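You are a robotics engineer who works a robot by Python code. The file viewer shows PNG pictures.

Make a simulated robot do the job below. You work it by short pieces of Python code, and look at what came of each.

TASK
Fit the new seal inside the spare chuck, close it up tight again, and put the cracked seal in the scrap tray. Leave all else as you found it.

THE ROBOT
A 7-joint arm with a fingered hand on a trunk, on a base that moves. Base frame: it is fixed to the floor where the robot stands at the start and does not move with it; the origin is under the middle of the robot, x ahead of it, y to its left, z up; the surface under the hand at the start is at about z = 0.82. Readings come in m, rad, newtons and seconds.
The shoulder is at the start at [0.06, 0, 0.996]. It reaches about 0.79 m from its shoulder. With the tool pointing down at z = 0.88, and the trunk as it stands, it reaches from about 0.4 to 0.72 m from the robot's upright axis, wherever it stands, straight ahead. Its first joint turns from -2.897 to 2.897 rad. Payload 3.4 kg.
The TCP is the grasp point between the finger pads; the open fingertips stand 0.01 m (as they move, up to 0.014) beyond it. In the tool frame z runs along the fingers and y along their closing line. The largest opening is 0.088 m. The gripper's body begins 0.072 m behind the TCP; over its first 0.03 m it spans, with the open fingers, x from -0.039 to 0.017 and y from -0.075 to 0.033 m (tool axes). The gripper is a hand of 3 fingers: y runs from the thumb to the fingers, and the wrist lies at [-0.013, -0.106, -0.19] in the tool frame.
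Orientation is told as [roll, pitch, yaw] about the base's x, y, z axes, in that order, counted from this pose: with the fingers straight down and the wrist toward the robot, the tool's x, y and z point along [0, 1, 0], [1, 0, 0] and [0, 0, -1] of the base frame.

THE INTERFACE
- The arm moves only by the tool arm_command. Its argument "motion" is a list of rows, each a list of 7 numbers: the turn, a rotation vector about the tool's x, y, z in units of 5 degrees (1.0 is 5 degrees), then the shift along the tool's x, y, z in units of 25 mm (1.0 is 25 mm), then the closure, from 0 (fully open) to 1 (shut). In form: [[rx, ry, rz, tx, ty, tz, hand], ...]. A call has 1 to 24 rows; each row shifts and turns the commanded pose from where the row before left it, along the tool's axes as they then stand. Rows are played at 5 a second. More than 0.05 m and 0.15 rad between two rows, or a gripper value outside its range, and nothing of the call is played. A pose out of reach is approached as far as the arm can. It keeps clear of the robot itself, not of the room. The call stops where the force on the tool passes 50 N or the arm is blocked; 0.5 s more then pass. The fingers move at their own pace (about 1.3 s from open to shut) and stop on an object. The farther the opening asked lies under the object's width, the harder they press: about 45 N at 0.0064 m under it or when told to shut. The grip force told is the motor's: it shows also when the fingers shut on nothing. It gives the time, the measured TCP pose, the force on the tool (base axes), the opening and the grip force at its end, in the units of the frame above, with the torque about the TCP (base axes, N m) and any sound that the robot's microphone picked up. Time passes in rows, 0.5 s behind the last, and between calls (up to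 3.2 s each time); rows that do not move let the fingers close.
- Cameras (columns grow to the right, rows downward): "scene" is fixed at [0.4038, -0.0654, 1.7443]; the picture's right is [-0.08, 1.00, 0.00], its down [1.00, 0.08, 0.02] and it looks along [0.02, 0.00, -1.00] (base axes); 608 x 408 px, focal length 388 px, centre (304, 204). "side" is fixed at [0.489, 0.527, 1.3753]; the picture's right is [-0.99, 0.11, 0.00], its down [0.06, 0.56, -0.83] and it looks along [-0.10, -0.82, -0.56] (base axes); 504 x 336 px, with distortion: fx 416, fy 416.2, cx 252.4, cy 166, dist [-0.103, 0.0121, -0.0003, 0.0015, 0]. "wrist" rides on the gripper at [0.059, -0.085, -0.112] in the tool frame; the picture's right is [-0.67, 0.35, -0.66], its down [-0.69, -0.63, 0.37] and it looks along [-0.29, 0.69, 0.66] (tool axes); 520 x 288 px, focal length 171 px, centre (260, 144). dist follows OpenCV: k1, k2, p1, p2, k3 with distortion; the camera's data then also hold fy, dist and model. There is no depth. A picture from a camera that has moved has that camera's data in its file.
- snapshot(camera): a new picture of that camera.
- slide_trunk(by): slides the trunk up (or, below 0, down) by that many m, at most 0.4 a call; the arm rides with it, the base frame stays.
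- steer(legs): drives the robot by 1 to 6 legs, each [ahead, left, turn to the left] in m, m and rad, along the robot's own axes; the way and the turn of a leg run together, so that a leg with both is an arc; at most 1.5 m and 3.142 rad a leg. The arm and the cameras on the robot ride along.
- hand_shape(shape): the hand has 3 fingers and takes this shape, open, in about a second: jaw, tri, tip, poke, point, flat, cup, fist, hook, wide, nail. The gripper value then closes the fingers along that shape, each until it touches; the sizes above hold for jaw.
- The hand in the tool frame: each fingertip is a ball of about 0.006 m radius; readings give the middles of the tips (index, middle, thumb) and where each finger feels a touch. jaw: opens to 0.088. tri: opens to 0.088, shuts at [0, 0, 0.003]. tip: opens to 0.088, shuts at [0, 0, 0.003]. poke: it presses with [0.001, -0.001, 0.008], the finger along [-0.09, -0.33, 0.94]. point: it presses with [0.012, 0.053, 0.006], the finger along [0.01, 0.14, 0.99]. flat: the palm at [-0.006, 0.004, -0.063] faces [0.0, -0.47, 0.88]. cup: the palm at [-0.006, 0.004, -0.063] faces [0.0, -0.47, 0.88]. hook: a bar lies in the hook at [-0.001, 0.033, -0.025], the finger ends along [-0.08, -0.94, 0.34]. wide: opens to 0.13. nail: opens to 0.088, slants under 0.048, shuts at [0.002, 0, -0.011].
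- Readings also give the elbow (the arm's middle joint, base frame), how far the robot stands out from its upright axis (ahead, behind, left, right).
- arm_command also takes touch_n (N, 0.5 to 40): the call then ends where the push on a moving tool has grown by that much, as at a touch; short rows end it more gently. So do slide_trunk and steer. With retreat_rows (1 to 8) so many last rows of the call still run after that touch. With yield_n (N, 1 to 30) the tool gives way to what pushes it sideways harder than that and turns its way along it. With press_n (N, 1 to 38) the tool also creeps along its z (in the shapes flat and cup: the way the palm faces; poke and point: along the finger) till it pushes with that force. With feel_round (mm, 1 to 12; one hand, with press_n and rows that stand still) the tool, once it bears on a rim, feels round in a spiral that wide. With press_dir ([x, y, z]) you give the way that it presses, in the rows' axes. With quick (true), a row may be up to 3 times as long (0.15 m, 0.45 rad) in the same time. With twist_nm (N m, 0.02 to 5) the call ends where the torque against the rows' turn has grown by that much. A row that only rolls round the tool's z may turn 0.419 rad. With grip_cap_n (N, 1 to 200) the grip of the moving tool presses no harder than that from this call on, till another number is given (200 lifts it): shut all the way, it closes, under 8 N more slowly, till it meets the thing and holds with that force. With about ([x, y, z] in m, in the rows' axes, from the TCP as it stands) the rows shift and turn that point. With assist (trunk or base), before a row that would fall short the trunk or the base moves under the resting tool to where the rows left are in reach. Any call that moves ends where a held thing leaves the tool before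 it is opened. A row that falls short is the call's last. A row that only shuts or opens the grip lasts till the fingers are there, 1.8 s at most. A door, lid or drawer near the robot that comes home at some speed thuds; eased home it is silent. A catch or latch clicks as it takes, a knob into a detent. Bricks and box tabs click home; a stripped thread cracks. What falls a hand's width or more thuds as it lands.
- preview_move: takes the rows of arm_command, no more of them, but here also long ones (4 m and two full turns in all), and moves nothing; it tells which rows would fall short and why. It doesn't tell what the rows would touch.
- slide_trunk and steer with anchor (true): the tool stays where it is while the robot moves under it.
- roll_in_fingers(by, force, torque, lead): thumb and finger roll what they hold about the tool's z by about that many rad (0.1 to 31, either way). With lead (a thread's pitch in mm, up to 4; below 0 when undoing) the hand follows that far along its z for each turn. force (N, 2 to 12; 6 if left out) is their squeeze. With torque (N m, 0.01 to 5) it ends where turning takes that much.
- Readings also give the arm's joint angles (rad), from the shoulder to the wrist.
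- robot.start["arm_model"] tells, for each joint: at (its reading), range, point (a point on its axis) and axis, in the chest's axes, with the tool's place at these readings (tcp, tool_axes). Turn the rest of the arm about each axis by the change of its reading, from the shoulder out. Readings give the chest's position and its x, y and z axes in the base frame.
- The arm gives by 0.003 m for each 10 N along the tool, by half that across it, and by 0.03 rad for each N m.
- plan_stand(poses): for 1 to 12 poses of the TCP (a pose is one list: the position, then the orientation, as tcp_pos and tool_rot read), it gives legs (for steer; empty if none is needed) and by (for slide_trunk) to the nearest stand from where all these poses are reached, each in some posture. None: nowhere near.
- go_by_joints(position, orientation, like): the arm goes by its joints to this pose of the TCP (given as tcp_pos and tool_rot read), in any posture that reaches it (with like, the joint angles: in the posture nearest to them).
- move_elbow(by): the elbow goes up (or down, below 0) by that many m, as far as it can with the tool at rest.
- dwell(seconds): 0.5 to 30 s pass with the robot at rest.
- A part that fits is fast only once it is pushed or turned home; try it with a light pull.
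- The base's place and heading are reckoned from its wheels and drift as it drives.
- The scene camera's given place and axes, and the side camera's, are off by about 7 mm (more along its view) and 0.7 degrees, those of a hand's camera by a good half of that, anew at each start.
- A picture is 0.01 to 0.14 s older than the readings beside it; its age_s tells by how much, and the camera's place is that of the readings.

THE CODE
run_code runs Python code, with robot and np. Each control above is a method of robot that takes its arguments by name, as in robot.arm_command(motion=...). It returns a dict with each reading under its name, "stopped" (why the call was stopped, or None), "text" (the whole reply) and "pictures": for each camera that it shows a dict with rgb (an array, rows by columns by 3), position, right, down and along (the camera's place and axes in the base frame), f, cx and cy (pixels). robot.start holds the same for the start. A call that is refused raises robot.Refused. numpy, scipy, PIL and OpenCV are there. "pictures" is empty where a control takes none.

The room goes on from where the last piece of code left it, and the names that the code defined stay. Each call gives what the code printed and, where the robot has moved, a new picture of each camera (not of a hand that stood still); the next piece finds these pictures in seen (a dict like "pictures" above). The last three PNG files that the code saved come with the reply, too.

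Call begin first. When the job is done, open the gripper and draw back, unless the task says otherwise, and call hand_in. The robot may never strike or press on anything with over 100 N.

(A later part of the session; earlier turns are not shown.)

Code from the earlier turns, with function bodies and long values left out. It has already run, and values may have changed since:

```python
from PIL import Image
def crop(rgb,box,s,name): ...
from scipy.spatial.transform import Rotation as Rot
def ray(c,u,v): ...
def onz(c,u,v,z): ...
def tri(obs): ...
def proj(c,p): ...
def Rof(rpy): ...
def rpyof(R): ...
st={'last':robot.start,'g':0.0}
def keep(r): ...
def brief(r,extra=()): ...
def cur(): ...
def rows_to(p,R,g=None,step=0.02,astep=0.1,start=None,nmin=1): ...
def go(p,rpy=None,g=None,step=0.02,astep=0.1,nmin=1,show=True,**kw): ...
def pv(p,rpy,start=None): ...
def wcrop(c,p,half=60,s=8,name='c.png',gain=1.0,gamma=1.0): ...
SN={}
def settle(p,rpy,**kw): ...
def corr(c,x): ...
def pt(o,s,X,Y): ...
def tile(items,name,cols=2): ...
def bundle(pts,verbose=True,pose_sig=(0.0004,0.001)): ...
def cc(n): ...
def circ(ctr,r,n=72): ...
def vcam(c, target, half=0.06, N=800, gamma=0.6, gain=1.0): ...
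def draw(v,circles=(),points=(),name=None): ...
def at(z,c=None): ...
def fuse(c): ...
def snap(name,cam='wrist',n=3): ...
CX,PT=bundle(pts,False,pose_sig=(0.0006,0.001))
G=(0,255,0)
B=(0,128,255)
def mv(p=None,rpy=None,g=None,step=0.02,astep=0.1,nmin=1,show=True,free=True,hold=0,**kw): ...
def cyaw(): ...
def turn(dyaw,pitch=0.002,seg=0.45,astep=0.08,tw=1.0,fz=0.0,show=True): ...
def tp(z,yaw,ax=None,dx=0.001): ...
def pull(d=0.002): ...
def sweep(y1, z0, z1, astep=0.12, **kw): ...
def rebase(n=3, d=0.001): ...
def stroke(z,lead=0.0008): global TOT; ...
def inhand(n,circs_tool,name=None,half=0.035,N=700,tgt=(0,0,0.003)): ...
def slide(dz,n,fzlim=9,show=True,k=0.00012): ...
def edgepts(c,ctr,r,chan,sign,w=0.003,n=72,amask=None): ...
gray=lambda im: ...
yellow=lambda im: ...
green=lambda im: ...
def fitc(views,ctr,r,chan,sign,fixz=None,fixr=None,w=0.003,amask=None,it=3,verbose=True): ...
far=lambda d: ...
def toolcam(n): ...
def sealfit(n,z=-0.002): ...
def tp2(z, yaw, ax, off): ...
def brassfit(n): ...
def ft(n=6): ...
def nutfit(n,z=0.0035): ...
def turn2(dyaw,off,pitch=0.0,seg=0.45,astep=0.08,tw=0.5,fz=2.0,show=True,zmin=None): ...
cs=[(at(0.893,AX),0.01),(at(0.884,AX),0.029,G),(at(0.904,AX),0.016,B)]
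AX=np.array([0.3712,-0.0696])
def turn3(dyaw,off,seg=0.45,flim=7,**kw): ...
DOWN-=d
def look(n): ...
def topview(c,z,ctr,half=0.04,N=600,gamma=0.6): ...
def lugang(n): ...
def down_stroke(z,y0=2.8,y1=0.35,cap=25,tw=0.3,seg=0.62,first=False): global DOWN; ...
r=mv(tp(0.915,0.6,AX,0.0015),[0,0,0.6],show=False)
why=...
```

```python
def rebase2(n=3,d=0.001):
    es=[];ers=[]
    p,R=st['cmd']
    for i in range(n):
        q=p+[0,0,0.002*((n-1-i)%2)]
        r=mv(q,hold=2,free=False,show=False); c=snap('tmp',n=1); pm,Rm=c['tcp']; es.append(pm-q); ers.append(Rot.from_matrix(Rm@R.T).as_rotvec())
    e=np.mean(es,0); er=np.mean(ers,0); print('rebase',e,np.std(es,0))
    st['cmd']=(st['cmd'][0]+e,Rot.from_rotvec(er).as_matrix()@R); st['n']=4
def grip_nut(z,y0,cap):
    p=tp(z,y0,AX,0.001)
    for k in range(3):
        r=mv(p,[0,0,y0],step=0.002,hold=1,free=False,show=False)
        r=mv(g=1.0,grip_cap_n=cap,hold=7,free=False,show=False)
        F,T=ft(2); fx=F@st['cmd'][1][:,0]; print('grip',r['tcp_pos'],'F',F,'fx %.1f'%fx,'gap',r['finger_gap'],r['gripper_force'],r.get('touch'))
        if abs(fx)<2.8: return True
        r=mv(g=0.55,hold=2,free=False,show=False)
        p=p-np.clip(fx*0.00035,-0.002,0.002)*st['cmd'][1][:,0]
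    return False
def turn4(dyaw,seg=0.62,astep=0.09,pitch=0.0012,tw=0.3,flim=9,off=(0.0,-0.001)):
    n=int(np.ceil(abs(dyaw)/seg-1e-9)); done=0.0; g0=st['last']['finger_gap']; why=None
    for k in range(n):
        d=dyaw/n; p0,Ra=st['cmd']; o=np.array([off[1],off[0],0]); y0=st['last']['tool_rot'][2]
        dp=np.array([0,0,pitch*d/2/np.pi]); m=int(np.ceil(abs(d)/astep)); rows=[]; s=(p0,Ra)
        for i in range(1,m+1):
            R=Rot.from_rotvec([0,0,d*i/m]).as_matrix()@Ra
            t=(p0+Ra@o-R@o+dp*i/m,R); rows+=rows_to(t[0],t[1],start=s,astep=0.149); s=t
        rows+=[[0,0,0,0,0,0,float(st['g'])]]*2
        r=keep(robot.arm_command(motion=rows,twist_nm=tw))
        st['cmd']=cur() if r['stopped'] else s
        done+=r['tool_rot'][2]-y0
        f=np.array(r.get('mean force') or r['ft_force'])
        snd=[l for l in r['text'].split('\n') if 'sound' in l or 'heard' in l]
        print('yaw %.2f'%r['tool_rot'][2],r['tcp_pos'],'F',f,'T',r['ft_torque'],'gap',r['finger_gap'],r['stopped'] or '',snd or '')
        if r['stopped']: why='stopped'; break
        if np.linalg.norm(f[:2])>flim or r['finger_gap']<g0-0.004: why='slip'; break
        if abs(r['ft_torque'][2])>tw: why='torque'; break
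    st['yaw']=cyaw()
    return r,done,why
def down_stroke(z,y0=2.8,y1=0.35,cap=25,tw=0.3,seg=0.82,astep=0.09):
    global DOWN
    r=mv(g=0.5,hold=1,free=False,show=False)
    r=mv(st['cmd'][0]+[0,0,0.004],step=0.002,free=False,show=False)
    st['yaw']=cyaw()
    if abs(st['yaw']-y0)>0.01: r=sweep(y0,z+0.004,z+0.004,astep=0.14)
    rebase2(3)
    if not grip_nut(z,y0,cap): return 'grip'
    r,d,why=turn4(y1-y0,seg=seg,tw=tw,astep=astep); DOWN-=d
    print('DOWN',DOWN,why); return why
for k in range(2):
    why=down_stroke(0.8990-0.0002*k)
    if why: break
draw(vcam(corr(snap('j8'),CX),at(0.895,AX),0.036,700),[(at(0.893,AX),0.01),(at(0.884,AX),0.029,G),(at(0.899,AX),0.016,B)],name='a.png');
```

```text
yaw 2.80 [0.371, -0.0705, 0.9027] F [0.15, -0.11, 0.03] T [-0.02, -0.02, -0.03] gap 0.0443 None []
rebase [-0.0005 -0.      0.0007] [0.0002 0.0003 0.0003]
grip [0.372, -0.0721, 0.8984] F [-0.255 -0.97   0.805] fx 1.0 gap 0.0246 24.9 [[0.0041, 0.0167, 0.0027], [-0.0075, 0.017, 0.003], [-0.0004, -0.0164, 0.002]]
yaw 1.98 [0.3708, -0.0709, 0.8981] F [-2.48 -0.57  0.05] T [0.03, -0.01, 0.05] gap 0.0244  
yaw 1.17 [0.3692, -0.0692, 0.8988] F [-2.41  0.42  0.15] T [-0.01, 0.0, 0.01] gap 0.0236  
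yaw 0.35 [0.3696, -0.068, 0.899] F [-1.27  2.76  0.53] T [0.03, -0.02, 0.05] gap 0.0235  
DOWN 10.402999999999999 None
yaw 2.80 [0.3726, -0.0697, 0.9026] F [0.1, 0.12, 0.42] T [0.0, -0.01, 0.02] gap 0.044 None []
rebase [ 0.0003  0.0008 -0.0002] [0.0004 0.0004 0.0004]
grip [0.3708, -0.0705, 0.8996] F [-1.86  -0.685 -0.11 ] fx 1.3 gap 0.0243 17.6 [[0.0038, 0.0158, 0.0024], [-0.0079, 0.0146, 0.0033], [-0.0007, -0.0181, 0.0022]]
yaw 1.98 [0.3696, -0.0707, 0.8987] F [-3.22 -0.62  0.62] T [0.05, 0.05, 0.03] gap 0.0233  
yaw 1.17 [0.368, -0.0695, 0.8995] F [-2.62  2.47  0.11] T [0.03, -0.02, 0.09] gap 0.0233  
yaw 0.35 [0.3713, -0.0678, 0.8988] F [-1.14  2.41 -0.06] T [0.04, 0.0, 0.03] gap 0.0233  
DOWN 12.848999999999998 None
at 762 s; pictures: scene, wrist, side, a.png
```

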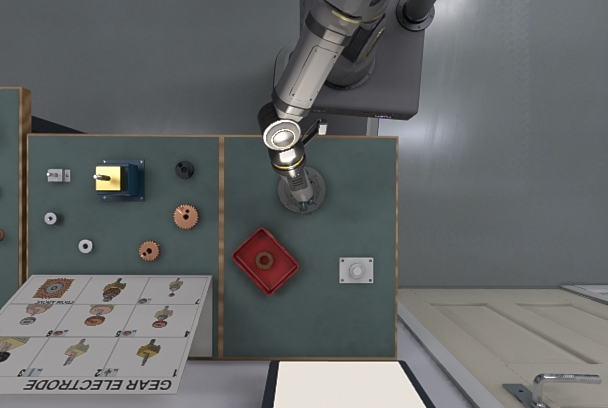

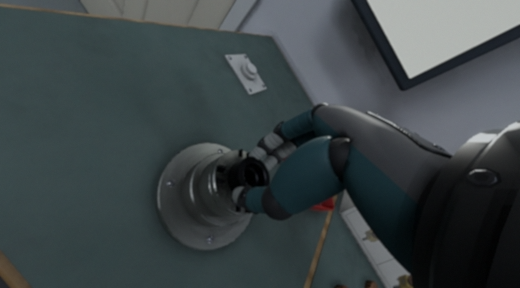

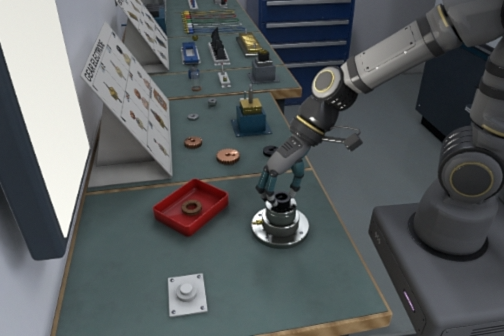

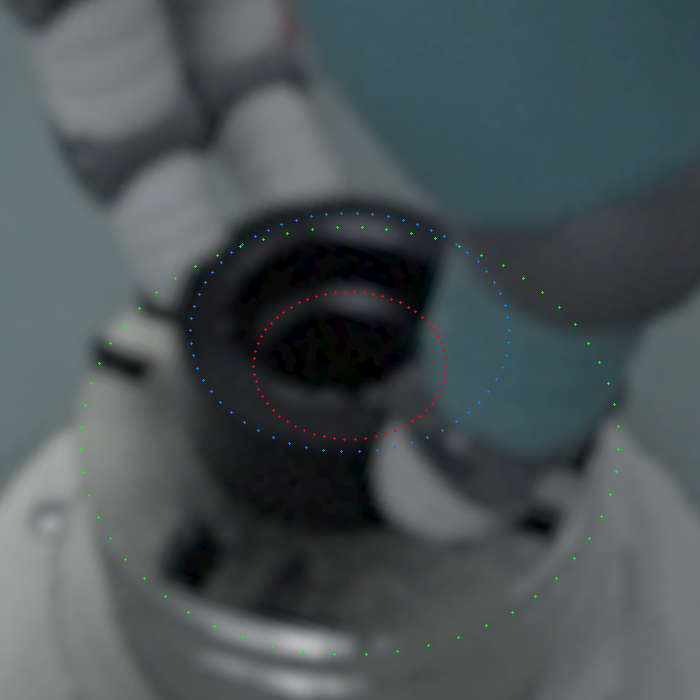

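```python
for k in range(4):
    why=down_stroke(0.8982,cap=32,seg=0.62,astep=0.07)
    if why: break
draw(vcam(corr(snap('j9'),CX),at(0.895,AX),0.036,700),[(at(0.893,AX),0.01),(at(0.884,AX),0.029,G),(at(0.899,AX),0.016,B)],name='a.png');
```

```text
yaw 2.80 [0.3716, -0.0702, 0.9031] F [0.16, -0.26, -0.02] T [0.03, -0.01, 0.01] gap 0.0443 None []
rebase [ 0.0002  0.001  -0.    ] [0.0001 0.0002 0.0003]
grip [0.3702, -0.0759, 0.899] F [ -2.53  -10.925  -0.02 ] fx 11.1 gap 0.0215 32.4 [[0.0071, 0.0116, 0.0014], [-0.0086, 0.0181, 0.0036], [-0.0016, -0.0147, 0.002]]
grip [0.371, -0.0695, 0.8978] F [-1.3   -0.615  0.285] fx 1.0 gap 0.0228 32.0 [[0.0024, 0.0171, 0.0031], [-0.0089, 0.0156, 0.0035], [0.0022, -0.0172, 0.0014]]
yaw 2.19 [0.3704, -0.0699, 0.8981] F [-3.64 -4.24 -0.26] T [0.01, 0.04, 0.07] gap 0.0225  
yaw 1.57 [0.3709, -0.069, 0.8988] F [-2.17 -2.64 -0.24] T [-0.01, 0.01, 0.05] gap 0.0225  
yaw 0.96 [0.3703, -0.0679, 0.8982] F [-1.42 -2.03 -0.03] T [0.0, 0.01, 0.05] gap 0.0225  
yaw 0.35 [0.3712, -0.067, 0.8979] F [ 0.41 -1.21 -0.31] T [0.0, -0.01, 0.02] gap 0.0223  
DOWN 15.299999999999999 None
yaw 2.80 [0.3704, -0.0706, 0.9037] F [-0.11, -0.25, -0.23] T [0.03, -0.03, -0.03] gap 0.0439 None []
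rebase [-0.0008  0.0013  0.0012] [0.0001 0.0004 0.0003]
grip [0.3703, -0.0718, 0.8985] F [-1.51  -0.895  0.3  ] fx 1.3 gap 0.022 22.4 [[0.0065, 0.0158, 0.0031], [-0.008, 0.0168, 0.0038], [-0.0006, -0.0175, 0.0026]]
yaw 2.19 [0.3682, -0.0717, 0.898] F [-7.3  -2.08 -0.08] T [-0.03, 0.04, 0.02] gap 0.0229  
yaw 1.58 [0.3678, -0.0686, 0.8975] F [-10.14  -0.19   0.6 ] T [0.04, 0.06, 0.04] gap 0.0224  
DOWN 16.522 slip
at 811 s; pictures: scene, wrist, side, a.png
```

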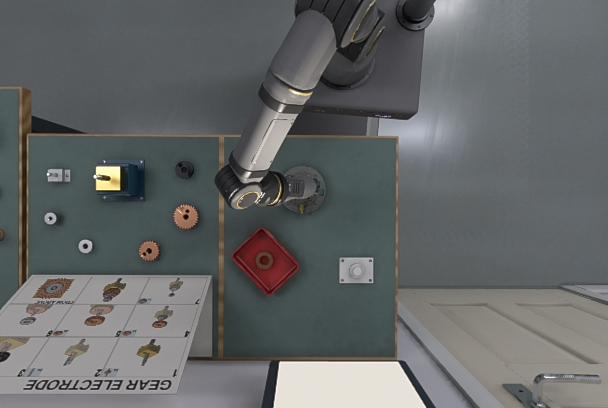

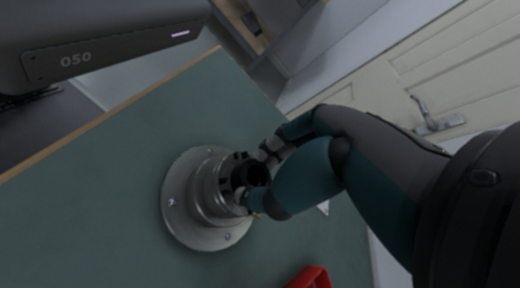

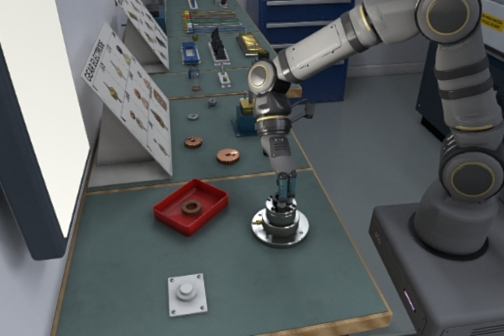

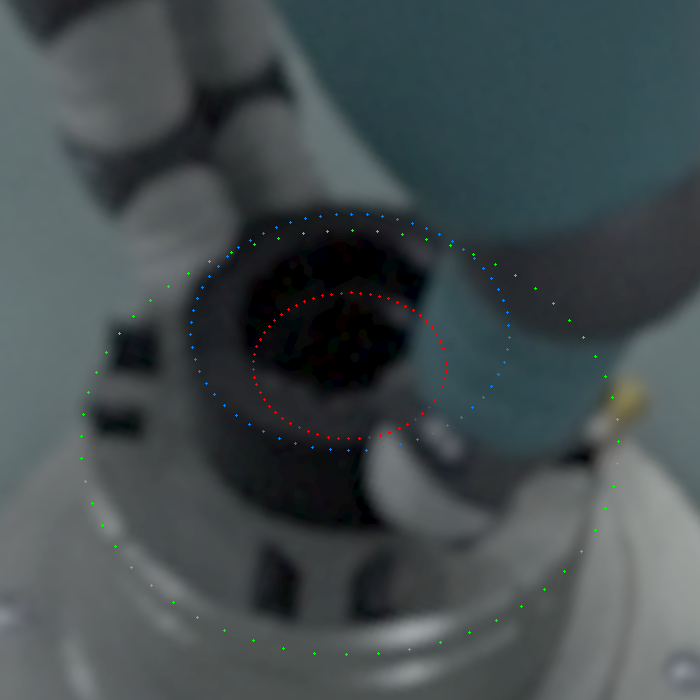

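```python
def grip_nut(z,y0,cap,dx=0.0):
    p=tp(z,y0,AX,dx)
    for k in range(3):
        r=mv(p,[0,0,y0],step=0.002,hold=1,free=False,show=False)
        r=mv(g=1.0,grip_cap_n=cap,hold=7,free=False,show=False)
        F,T=ft(2); fx=F@st['cmd'][1][:,0]; print('grip',r['tcp_pos'],'F',F,'fx %.1f'%fx,'gap',r['finger_gap'],st['last']['gripper_force'],r.get('touch'))
        if abs(fx)<2.8: return True
        r=mv(g=0.55,hold=2,free=False,show=False)
        p=p-np.clip(fx*0.0003,-0.0015,0.0015)*st['cmd'][1][:,0]
    return False
def down_stroke(z,y0=2.8,y1=0.35,cap=25,tw=0.3,seg=0.82,astep=0.09):
    global DOWN
    r=mv(g=0.5,hold=1,free=False,show=False)
    r=mv(st['cmd'][0]+[0,0,0.004],step=0.002,free=False,show=False)
    st['yaw']=cyaw()
    r=sweep(y0,z+0.004,z+0.004,astep=0.14) if abs(st['yaw']-y0)>0.01 else None
    rebase2(3)
    if not grip_nut(z,y0,cap): return 'grip'
    r,d,why=turn4(y1-y0,seg=seg,tw=tw,astep=astep,off=(0,0)); DOWN-=d
    print('DOWN',DOWN,why); return why
for k in range(3):
    why=down_stroke(0.8980,y0=1.9,cap=32,seg=0.4,astep=0.05)
    if why: break
print(st['last']['text'])
draw(vcam(corr(snap('j10'),CX),at(0.895,AX),0.036,700),[(at(0.893,AX),0.01),(at(0.884,AX),0.029,G),(at(0.899,AX),0.016,B)],name='a.png');
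```

```text
yaw 1.90 [0.3714, -0.0689, 0.9024] F [-0.38, -0.15, -0.1] T [0.01, -0.02, -0.01] gap 0.045 None []
rebase [ 0.      0.0009 -0.0005] [0.0002 0.0004 0.0004]
grip [0.3695, -0.0694, 0.8975] F [0.345 2.685 0.64 ] fx -1.2 gap 0.0218 32.2 [[0.0047, 0.0169, 0.0038], [-0.0065, 0.0158, 0.004], [-0.0012, -0.0174, 0.0018]]
yaw 1.52 [0.3692, -0.0695, 0.8974] F [-1.04  2.47  1.04] T [0.04, 0.03, 0.05] gap 0.0217  
yaw 1.12 [0.3693, -0.0696, 0.8973] F [0.86 3.03 0.71] T [-0.01, 0.02, 0.08] gap 0.0216  
yaw 0.74 [0.3692, -0.0693, 0.8972] F [ 1.67  0.84 -0.14] T [0.01, 0.0, 0.13] gap 0.0217  
yaw 0.35 [0.3708, -0.0692, 0.8985] F [ 1.25  4.63 -0.22] T [-0.02, 0.07, 0.3] gap 0.0217  
DOWN 18.064 None
yaw 1.90 [0.3708, -0.0718, 0.902] F [-0.24, -0.64, -0.2] T [0.01, 0.0, -0.03] gap 0.0449 None []
rebase [-0.0002 -0.0008 -0.    ] [0.     0.0004 0.0002]
grip [0.372, -0.0689, 0.8994] F [-0.635  0.355  0.035] fx 0.5 gap 0.0231 32.7 [[0.0041, 0.017, 0.0031], [-0.0085, 0.0153, 0.0033], [0.0, -0.0166, 0.002]]
yaw 1.60 [0.3712, -0.0696, 0.8988] F [-0.4 -1.   0.7] T [0.0, 0.02, 0.35] gap 0.0214 stopped in row 8: the torque grew by the amount asked; the commanded pose is now the measured one 
DOWN 18.359 stopped
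time: 845.8
tcp_pos: [0.3712, -0.0696, 0.8988]
tool_rot: [0.006, 0.001, 1.604]
ft_force: [-0.4, -1.0, 0.7]
ft_torque: [0.0, 0.02, 0.35]
finger_gap: 0.0214
gripper_force: 31.8
shape: jaw
fingertips: [[0.0046, 0.0187, 0.0029], [-0.0102, 0.0181, 0.0021], [0.001, -0.0206, 0.0019]]
touch: [[0.0047, 0.0162, 0.0025], [-0.0077, 0.015, 0.003], [0.0005, -0.0179, 0.0018]]
joint angles: [0.482, 0.253, -0.009, 1.932, 0.562, 1.36, -2.327]
elbow: [0.1459, -0.0464, 1.2389]
joints allow a turn about the tool's z of: [5.585, -2.094]
trunk travel left (down, up): [-0.469, 0.121]
robot x, y, heading: [-0.0012, -0.0013, -0.001]
stands out: [0.439, 0.245, 0.239, 0.237]
chest position: [-0.0006, 0.0009, 0.9962]
chest axes: [[1.0, 0.0, 0.0004], [0.0, 1.0, -0.0001], [-0.0004, 0.0001, 1.0]]
stopped in row 8: the torque grew by the amount asked; the commanded pose is now the measured one
at 846 s; pictures: scene, wrist, side, a.png
```

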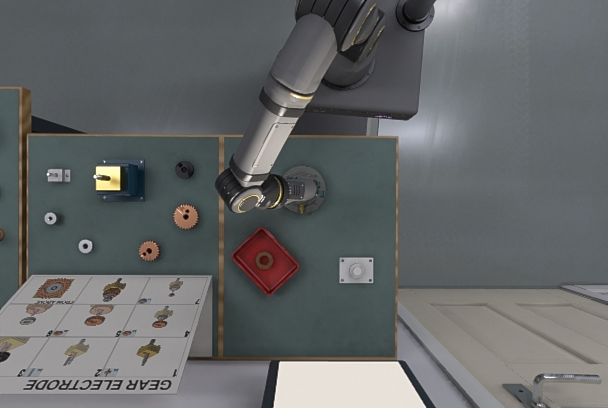

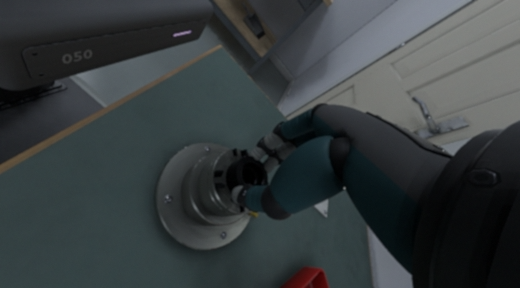

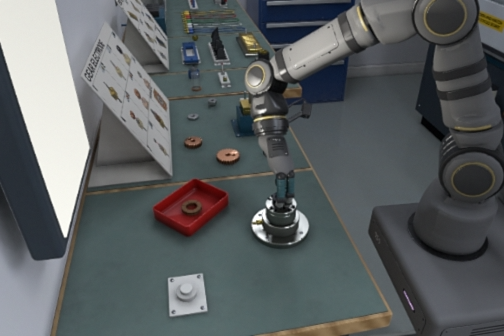

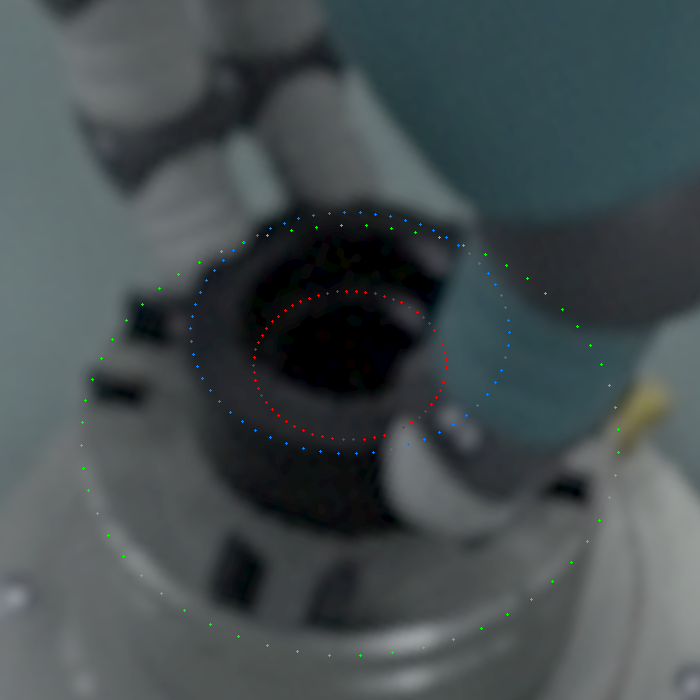

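```python
F,T=ft(3); print(F,T)
for k in range(8):
    r,d,why=turn4(-0.05,seg=0.05,astep=0.025,pitch=0,tw=0.7,off=(0,0)); DOWN-=d
    F,T=ft(3); print('   ',DOWN,F,T,st['last']['fingertips'],st['last']['touch'])
    if why or T[2]>0.6: break
draw(vcam(corr(snap('j11'),CX),at(0.895,AX),0.036,700),[(at(0.893,AX),0.01),(at(0.884,AX),0.029,G),(at(0.899,AX),0.016,B)],name='a.png');
```

```text
[-0.09   -1.2167  0.6067] [0.0033 0.0067 0.3433]
yaw 1.55 [0.3695, -0.0689, 0.8985] F [-1.85 -1.11  0.65] T [0.02, -0.03, 0.35] gap 0.0215  
    18.41 [-2.4167 -1.7667  0.4367] [0.0267 0.02   0.35  ] [[0.0046, 0.0187, 0.0029], [-0.0105, 0.0183, 0.003], [0.0003, -0.0207, 0.0022]] [[0.0044, 0.0162, 0.0028], [-0.0095, 0.0152, 0.0027], [-0.0001, -0.0179, 0.0017]]
yaw 1.50 [0.369, -0.0699, 0.8986] F [-2.46 -1.64  1.24] T [0.06, -0.03, 0.42] gap 0.0211  
    18.455000000000002 [-2.85   -1.2267  1.26  ] [0.0467 0.02   0.3933] [[0.0046, 0.0187, 0.0029], [-0.0105, 0.0183, 0.003], [-0.0015, -0.0213, 0.0017]] [[0.0041, 0.0155, 0.003], [-0.0086, 0.0166, 0.0031], [-0.0013, -0.0176, 0.0025]]
yaw 1.45 [0.3694, -0.0697, 0.8986] F [-2.51 -1.81  0.86] T [0.02, 0.0, 0.29] gap 0.0211  
    18.51 [-1.7433 -1.6867  0.9467] [ 0.02   -0.0167  0.3367] [[0.0056, 0.0177, 0.0028], [-0.0088, 0.0187, 0.0027], [-0.0015, -0.0213, 0.0017]] [[0.0042, 0.0164, 0.0032], [-0.0078, 0.0159, 0.0027], [-0.0008, -0.0184, 0.0017]]
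yaw 1.40 [0.3683, -0.0588, 0.8964] F [-2.28  6.23 -0.63] T [0.07, -0.03, 0.05] gap 0.009 stopped in row 4: the held thing left the tool; the commanded pose is now the measured one 
    18.564 [ 1.7633 18.14    1.6933] [ 0.04 -0.01  0.06] [[0.0036, 0.0043, 0.0028], [-0.012, 0.0077, 0.0022], [0.0115, 0.013, -0.0081]] [[0.0051, 0.006, -0.0009], [-0.0111, 0.0026, 0.0028], None]
at 858 s; pictures: scene, wrist, side, a.png
```

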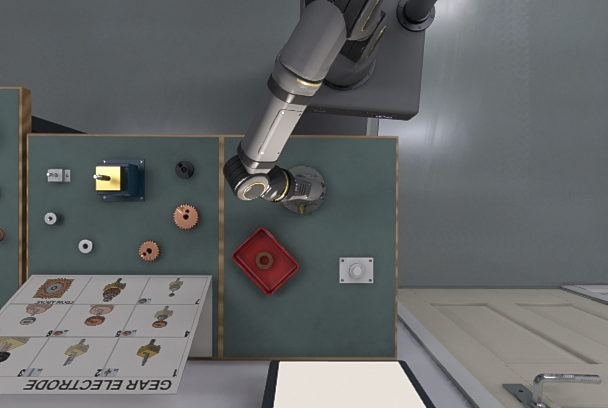

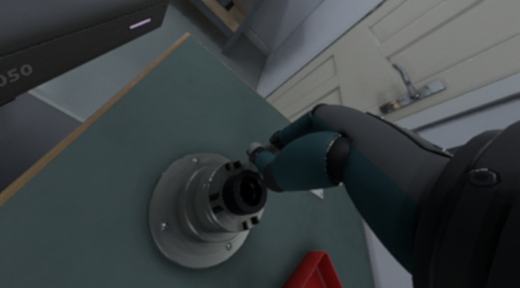

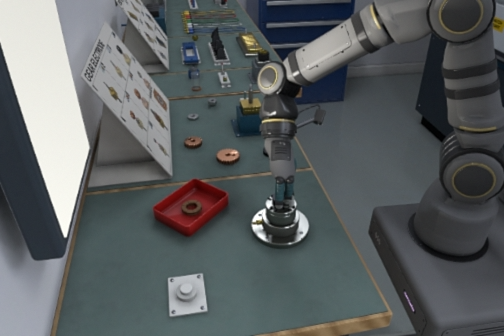

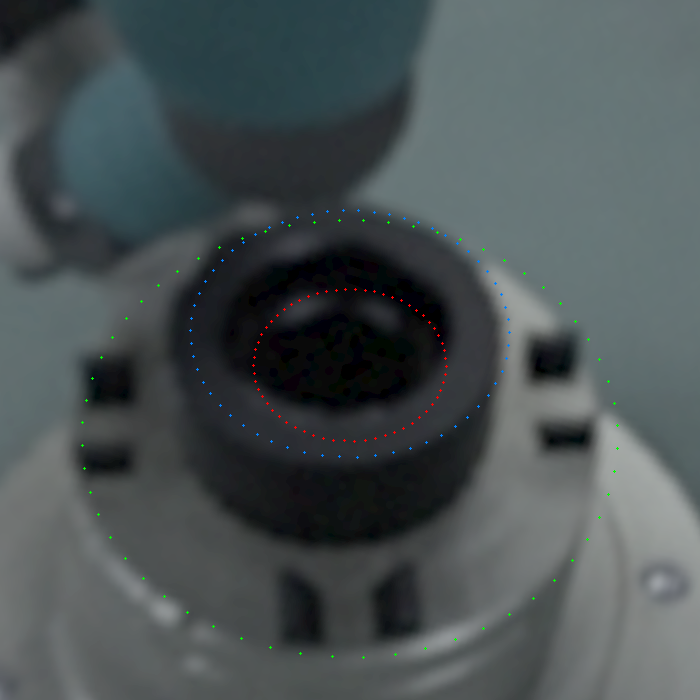

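```python
r=mv(st['cmd'][0]+[0.0003,0.006,0.002],step=0.0015,hold=1,free=False)
r=mv(st['cmd'][0]+[0,0.002,0.022],step=0.003,hold=1)
r=mv(g=0.3,hold=2); print(r['fingertips'])
r=mv(tp(0.925,0.6,AX,0.002),[0,0,0.6],g=0.1,hold=2); c=snap('i4',n=4)
r=mv([0.43,-0.11,0.948],[0,0,0.0],hold=2); c=snap('i5',n=4); print(lugang('i5'))
cs=[(at(0.884,AX),0.029,G),(at(0.899,AX),0.016,B)]
ims=[draw(vcam(cc(n),at(0.89,AX),0.036,500),cs) for n in('w5','i4')]+[topview(cc('i5'),0.8858,AX,N=500)]
ims2=[vcam(SN['d1'],at(0.885)+np.array([0.026,0,0]),0.045,500,gamma=0.7)['rgb'],vcam(snap('d11','side',n=6),at(0.885)+np.array([0.026,0,0]),0.045,500,gamma=0.7)['rgb'],topview(cc('w1'),0.8858,AX,N=500)]
Image.fromarray(np.vstack([np.hstack(ims),np.hstack(ims2)])).save('a.png')
```

```text
{'time': 860.0, 'stopped': None, 'tcp_pos': [0.3694, -0.0521, 0.8987], 'tool_rot': [0.012, -0.005, 1.399], 'ft_force': [0.0, 12.5, -2.3], 'ft_torque': [0.02, 0.02, 0.05], 'finger_gap': 0.0, 'gripper_force': 31.6, 'touch': [[0.0052, 0.0055, -0.0022], [-0.0098, 0.0007, 0.0022], None]}
{'time': 862.3, 'stopped': None, 'tcp_pos': [0.3693, -0.0549, 0.9198], 'tool_rot': [0.011, -0.002, 1.395], 'ft_force': [0.0, -1.1, 0.2], 'ft_torque': [-0.03, -0.01, 0.02], 'finger_gap': 0.0, 'gripper_force': 31.7}
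{'time': 863.9, 'stopped': None, 'tcp_pos': [0.3678, -0.0551, 0.9202], 'tool_rot': [0.011, -0.002, 1.395], 'ft_force': [-0.8, 0.0, 0.8], 'ft_torque': [0.01, 0.03, 0.02], 'finger_gap': 0.0623, 'gripper_force': 0.0}
[[0.0048, 0.0366, 0.0028], [-0.0084, 0.037, 0.0029], [-0.0001, -0.0368, 0.0036]]
{'time': 866.0, 'stopped': None, 'tcp_pos': [0.3694, -0.0703, 0.9256], 'tool_rot': [0.0, -0.002, 0.593], 'ft_force': [-0.2, 0.3, 1.2], 'ft_torque': [0.04, 0.01, 0.02], 'finger_gap': 0.0799, 'gripper_force': 0.1}
{'time': 868.1, 'stopped': None, 'tcp_pos': [0.4312, -0.1121, 0.9485], 'tool_rot': [-0.006, -0.006, 0.0], 'ft_force': [1.0, 0.3, 1.0], 'ft_torque': [0.01, 0.01, -0.03], 'finger_gap': 0.0799, 'gripper_force': 0.0}
43.336047620969126
at 868 s; pictures: scene, wrist, side, a.png
```

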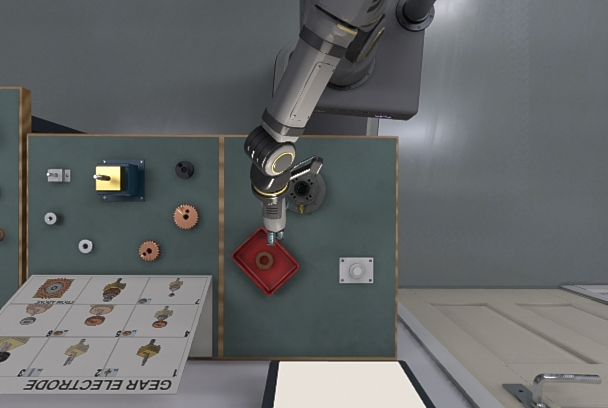

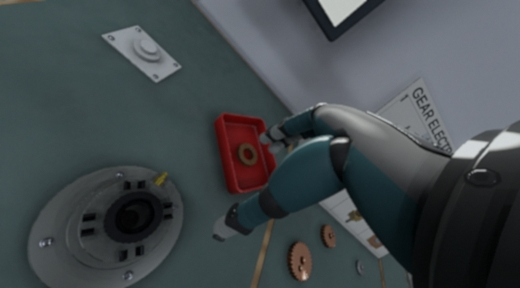

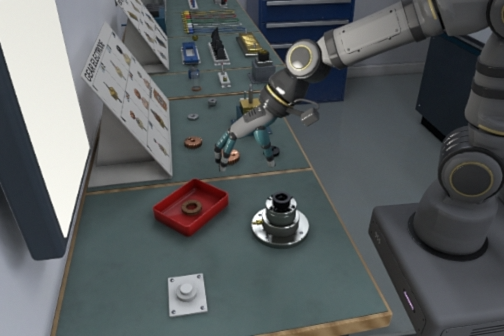

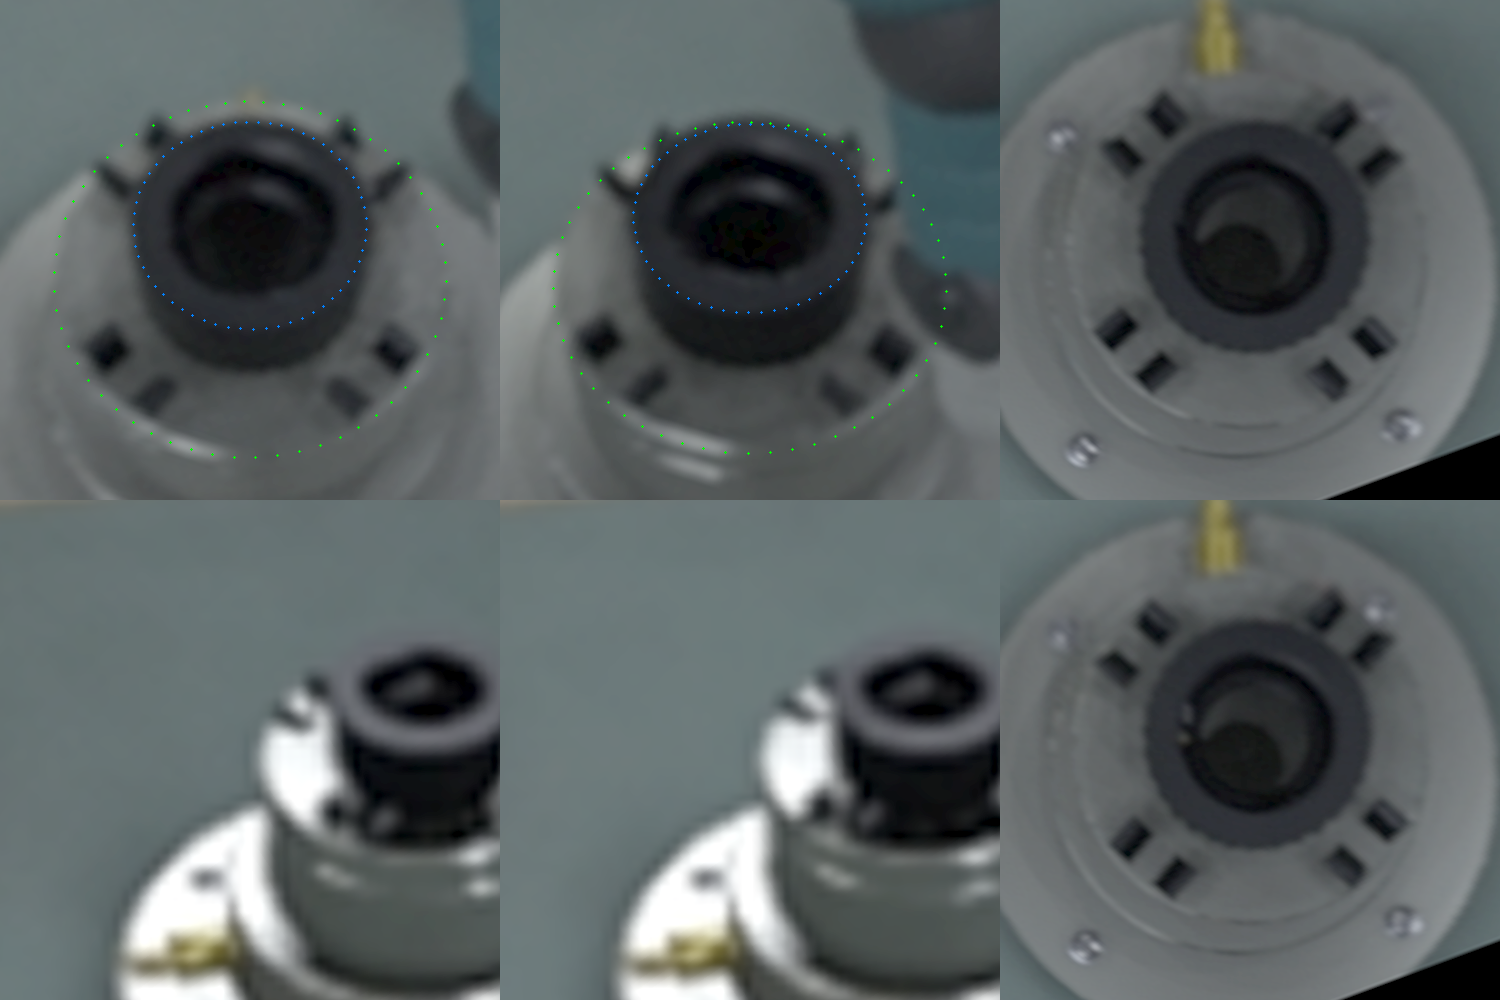

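```python
Y=1.76
RT=Rof([0,0,Y])@Rot.from_rotvec([-0.045,0,0]).as_matrix()
r=mv(tp(0.93,0.6,AX,0.0),[0,0,0.6],g=0.56,show=False)
r=mv(tp(0.915,Y,AX,0.0),RT,astep=0.12,show=False)
r=mv(tp(0.905,Y,AX,0.0),RT,step=0.003,hold=1)
rebase2(4)
r=mv(tp(0.9005,Y,AX,0.0),RT,step=0.002,hold=1,free=False)
r=mv(tp(0.8955,Y,AX,0.0),RT,step=0.0006,touch_n=2.0,hold=2,free=False); print(r.get('mean force'),r['fingertips'])
draw(vcam(corr(snap('k1'),CX),at(0.895,AX),0.036,700),[(at(0.884,AX),0.029,G),(at(0.899,AX),0.016,B)],name='a.png');
```

```text
{'time': 873.8, 'stopped': None, 'tcp_pos': [0.3721, -0.0711, 0.9044], 'tool_rot': [0.004, -0.05, 1.758], 'ft_force': [-0.6, 0.3, -0.2], 'ft_torque': [0.02, -0.01, 0.01], 'finger_gap': 0.0384, 'gripper_force': 0.1}
rebase [-0.0004 -0.0007 -0.0013] [0.0005 0.0005 0.0004]
{'time': 877.4, 'stopped': None, 'tcp_pos': [0.3722, -0.0702, 0.9006], 'tool_rot': [-0.005, -0.04, 1.756], 'ft_force': [-1.0, 0.0, -0.5], 'ft_torque': [-0.03, 0.0, 0.03], 'finger_gap': 0.0384, 'gripper_force': 0.0}
{'time': 879.7, 'stopped': None, 'tcp_pos': [0.3721, -0.0697, 0.895], 'tool_rot': [-0.005, -0.04, 1.756], 'ft_force': [0.1, 0.5, 1.0], 'ft_torque': [0.01, 0.0, 0.05], 'finger_gap': 0.0384, 'gripper_force': 0.1}
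[0.0, -0.13, 0.03] [[0.0049, 0.0253, 0.0032], [-0.0087, 0.0239, 0.0032], [0.0, -0.0257, 0.0024]]
at 880 s; pictures: scene, wrist, side, a.png
```

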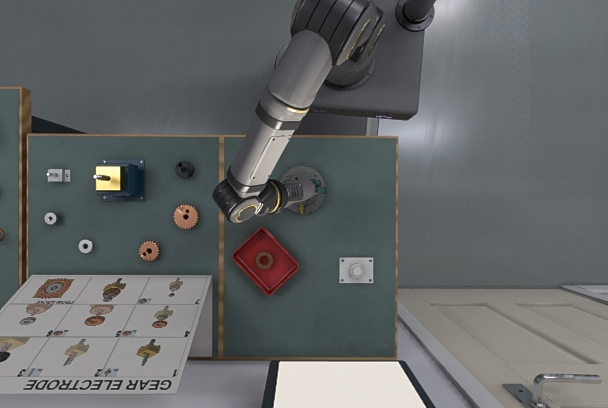

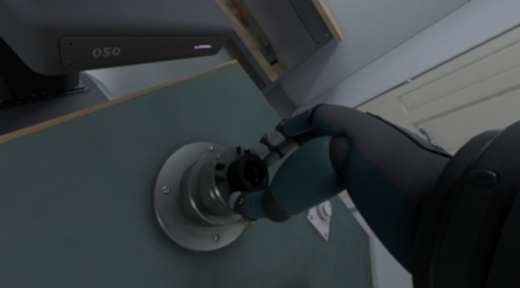

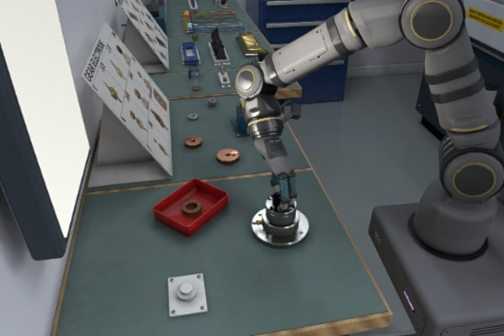

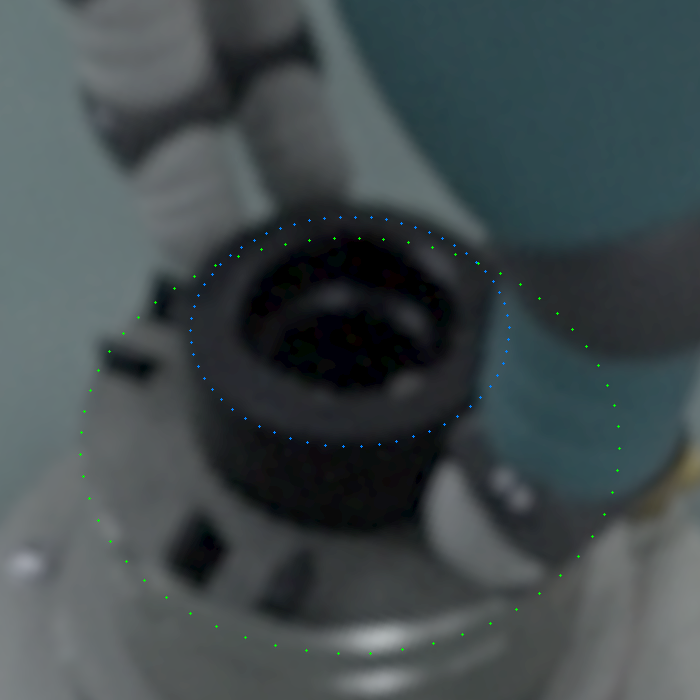

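```python
r=mv(g=1.0,grip_cap_n=38,hold=8,free=False); F,T=ft(3); print(F,T,st['last']['gripper_force'])
snap('k2')
if np.linalg.norm(F[:2])<6:
  for k in range(9):
    r,d,why=turn4(-0.04,seg=0.04,astep=0.02,pitch=0,tw=0.7,off=(0,0))
    F,T=ft(2); print('   ',F,T,st['last']['fingertips'],st['last']['touch'])
    if why or T[2]>0.58 or np.linalg.norm(F[:2])>8: break
snap('k3')
Image.fromarray(np.hstack([draw(vcam(cc(n),at(0.895,AX),0.036,700),[(at(0.884,AX),0.029,G),(at(0.899,AX),0.016,B)]) for n in('k2','k3')])).save('a.png')
```

```text
{'time': 881.9, 'stopped': None, 'tcp_pos': [0.3735, -0.0685, 0.895], 'tool_rot': [-0.004, -0.037, 1.755], 'ft_force': [1.9, -1.4, 0.1], 'ft_torque': [-0.03, 0.01, -0.03], 'finger_gap': 0.0221, 'gripper_force': 37.8, 'touch': [[0.0042, 0.017, 0.0028], [-0.0072, 0.0149, 0.004], [-0.0003, -0.0172, 0.0034]]}
[ 2.4067 -1.31    0.4967] [-0.0333 -0.0167 -0.0567] 38.1
yaw 1.72 [0.3732, -0.0684, 0.895] F [ 0.02 -1.05  0.72] T [-0.07, -0.01, -0.36] gap 0.0219  
    [-0.925 -0.99   0.745] [-0.02   0.015 -0.11 ] [[0.0034, 0.0204, 0.003], [-0.0085, 0.018, 0.0032], [-0.0016, -0.0197, 0.0017]] [[0.006, 0.0198, 0.0055], [-0.0109, 0.0169, 0.0072], [-0.0012, -0.018, 0.0031]]
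yaw 1.68 [0.3743, -0.0693, 0.8959] F [ 0.15 -0.76  1.01] T [-0.05, -0.07, -0.34] gap 0.022  
    [-0.435 -1.345  0.63 ] [-0.035  0.02  -0.015] [[0.0053, 0.0195, 0.0026], [-0.0077, 0.0176, 0.0025], [-0.0026, -0.02, 0.0019]] [[0.0056, 0.0195, 0.0053], [-0.0103, 0.0168, 0.0071], [-0.0009, -0.0172, 0.0041]]
yaw 1.65 [0.3722, -0.0689, 0.8958] F [ 0.22 -1.18  0.9 ] T [0.0, 0.0, 0.12] gap 0.0211  
    [ 0.2  -0.67  0.66] [0.005 0.    0.17 ] [[0.006, 0.0194, 0.003], [-0.0077, 0.0176, 0.0025], [-0.0026, -0.02, 0.0019]] [[0.007, 0.0182, 0.0054], [-0.009, 0.0173, 0.0073], [-0.0012, -0.0171, 0.0021]]
yaw 1.62 [0.3722, -0.0688, 0.8958] F [ 1.15 -1.05  0.92] T [0.0, -0.02, 0.36] gap 0.0211  
    [ 0.525 -1.06   0.83 ] [-0.015  0.01   0.425] [[0.006, 0.0194, 0.003], [-0.0088, 0.0177, 0.0022], [-0.0026, -0.02, 0.0019]] [[0.0075, 0.0176, 0.006], [-0.0099, 0.018, 0.0071], [-0.0012, -0.017, 0.0024]]
yaw 1.59 [0.3712, -0.0691, 0.8953] F [-2.44 -1.94  0.97] T [0.04, 0.06, 0.7] gap 0.021  
    [-1.99  -2.385  0.68 ] [-0.015  0.01   0.67 ] [[0.006, 0.0194, 0.003], [-0.0088, 0.0189, 0.0032], [-0.003, -0.0205, 0.0023]] [[0.007, 0.0187, 0.0056], [-0.0103, 0.0181, 0.0072], [-0.0015, -0.0185, 0.0022]]
at 894 s; pictures: scene, wrist, side, a.png
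```

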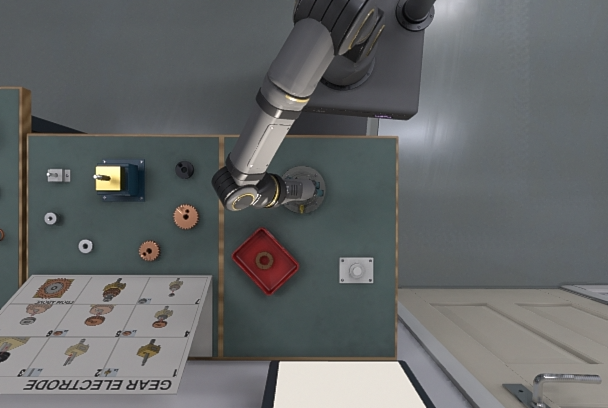

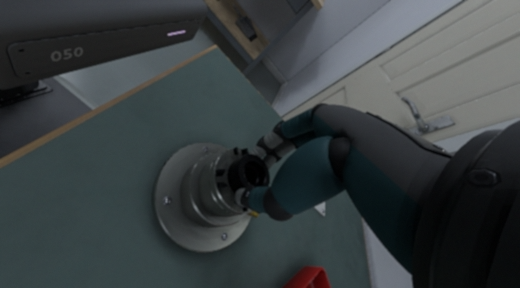

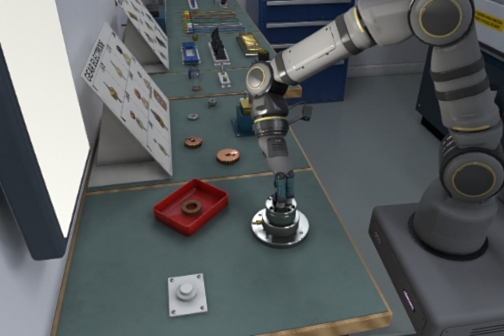

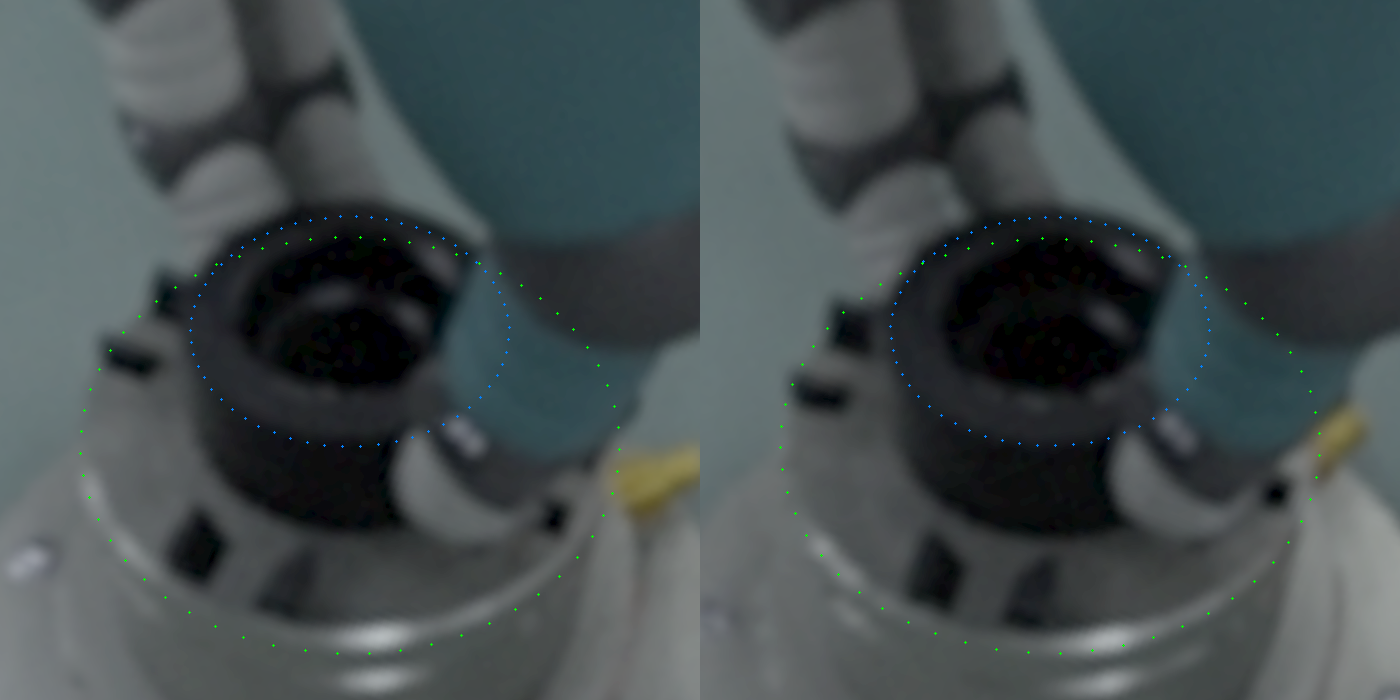

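```python
r=mv(g=0.56,hold=3,free=False)
r=mv(tp(0.904,Y,AX,0.0),st['cmd'][1],step=0.002,show=False,free=False)
r=mv(tp(0.904,Y,AX,0.0),RT,astep=0.05,hold=1)
rebase2(4)
r=mv(tp(0.8972,Y,AX,0.0),RT,step=0.0015,touch_n=2.5,hold=2,free=False)
r=mv(g=1.0,grip_cap_n=34,hold=8,free=False); F,T=ft(2); print(F,T,st['last']['gripper_force'])
if np.linalg.norm(F[:2])<6:
  for k in range(8):
    r,d,why=turn4(-0.035,seg=0.04,astep=0.02,pitch=0,tw=0.7,off=(0,0))
    F,T=ft(2); print('   ',F,T,st['last']['touch'])
    if why or T[2]>0.5 or np.linalg.norm(F[:2])>8: break
r=mv(g=0.5,hold=3,free=False)
r=mv(st['cmd'][0]+[0,0,0.03],step=0.004,hold=1)
```

```text
{'time': 895.7, 'stopped': None, 'tcp_pos': [0.3716, -0.0693, 0.8967], 'tool_rot': [-0.004, -0.04, 1.563], 'ft_force': [0.4, -0.2, -0.9], 'ft_torque': [-0.04, -0.02, -0.01], 'finger_gap': 0.0396, 'gripper_force': 0.0}
{'time': 898.2, 'stopped': None, 'tcp_pos': [0.3715, -0.0683, 0.9036], 'tool_rot': [-0.005, -0.039, 1.764], 'ft_force': [0.0, -0.6, -0.5], 'ft_torque': [0.0, -0.01, 0.03], 'finger_gap': 0.0396, 'gripper_force': 0.1}
rebase [0.0007 0.0004 0.0001] [0.0002 0.0002 0.0004]
{'time': 902.8, 'stopped': None, 'tcp_pos': [0.371, -0.0694, 0.8969], 'tool_rot': [0.003, -0.048, 1.763], 'ft_force': [0.1, 0.5, -0.4], 'ft_torque': [0.01, 0.0, 0.01], 'finger_gap': 0.0396, 'gripper_force': 0.1}
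{'time': 905.0, 'stopped': None, 'tcp_pos': [0.3714, -0.0696, 0.8968], 'tool_rot': [0.002, -0.047, 1.759], 'ft_force': [0.7, -1.3, 0.6], 'ft_torque': [-0.02, 0.02, -0.07], 'finger_gap': 0.0229, 'gripper_force': 33.8, 'touch': [[0.0073, 0.0158, 0.0031], [-0.0069, 0.016, 0.0027], [-0.0005, -0.0173, 0.0023]]}
[ 1.085 -0.805  0.535] [-0.035 -0.02  -0.075] 33.8
yaw 1.73 [0.3707, -0.0695, 0.8969] F [-2.8  -0.74 -0.06] T [-0.06, -0.01, 0.17] gap 0.0227  
    [-2.565 -0.99   0.45 ] [-0.06   0.015  0.195] [[0.0042, 0.0164, 0.003], [-0.0082, 0.0159, 0.0032], [0.0004, -0.0164, 0.0019]]
yaw 1.70 [0.3706, -0.0695, 0.8967] F [-2.47 -1.3   0.94] T [-0.05, -0.02, 0.29] gap 0.0224  
    [-2.07  -1.4    0.955] [-0.01  -0.015  0.29 ] [[0.0054, 0.0173, 0.0031], [-0.0066, 0.016, 0.0029], [0.0, -0.0173, 0.0022]]
yaw 1.67 [0.3707, -0.0695, 0.8968] F [-2.73 -1.22  0.69] T [-0.02, -0.02, 0.38] gap 0.0222  
    [-2.54 -1.39  0.39] [0.    0.    0.385] [[0.0051, 0.0168, 0.0031], [-0.0072, 0.0163, 0.0031], [-0.0009, -0.0165, 0.0015]]
yaw 1.63 [0.3675, -0.0573, 0.8958] F [-6.4   6.27 -0.8 ] T [0.01, 0.01, 0.09] gap 0.0076 stopped in row 4: the held thing left the tool; the commanded pose is now the measured one 
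    [-3.84  18.54   2.395] [ 0.035 -0.01   0.08 ] [[0.0051, 0.0057, -0.0001], [-0.0082, 0.0029, 0.0017], None]
{'time': 918.5, 'stopped': None, 'tcp_pos': [0.3607, -0.043, 0.9006], 'tool_rot': [0.019, -0.069, 1.639], 'ft_force': [-19.9, 23.1, 12.8], 'ft_torque': [-0.13, 0.04, -0.26], 'finger_gap': 0.0461, 'gripper_force': 0.0, 'touch': [None, None, [0.0008, -0.0124, 0.001]]}
{'time': 921.1, 'stopped': None, 'tcp_pos': [0.3702, -0.063, 0.9241], 'tool_rot': [0.009, -0.05, 1.632], 'ft_force': [-0.4, -1.0, -0.3], 'ft_torque': [0.01, -0.02, 0.02], 'finger_gap': 0.0444, 'gripper_force': 0.0}
at 921 s; pictures: scene, wrist, side
```

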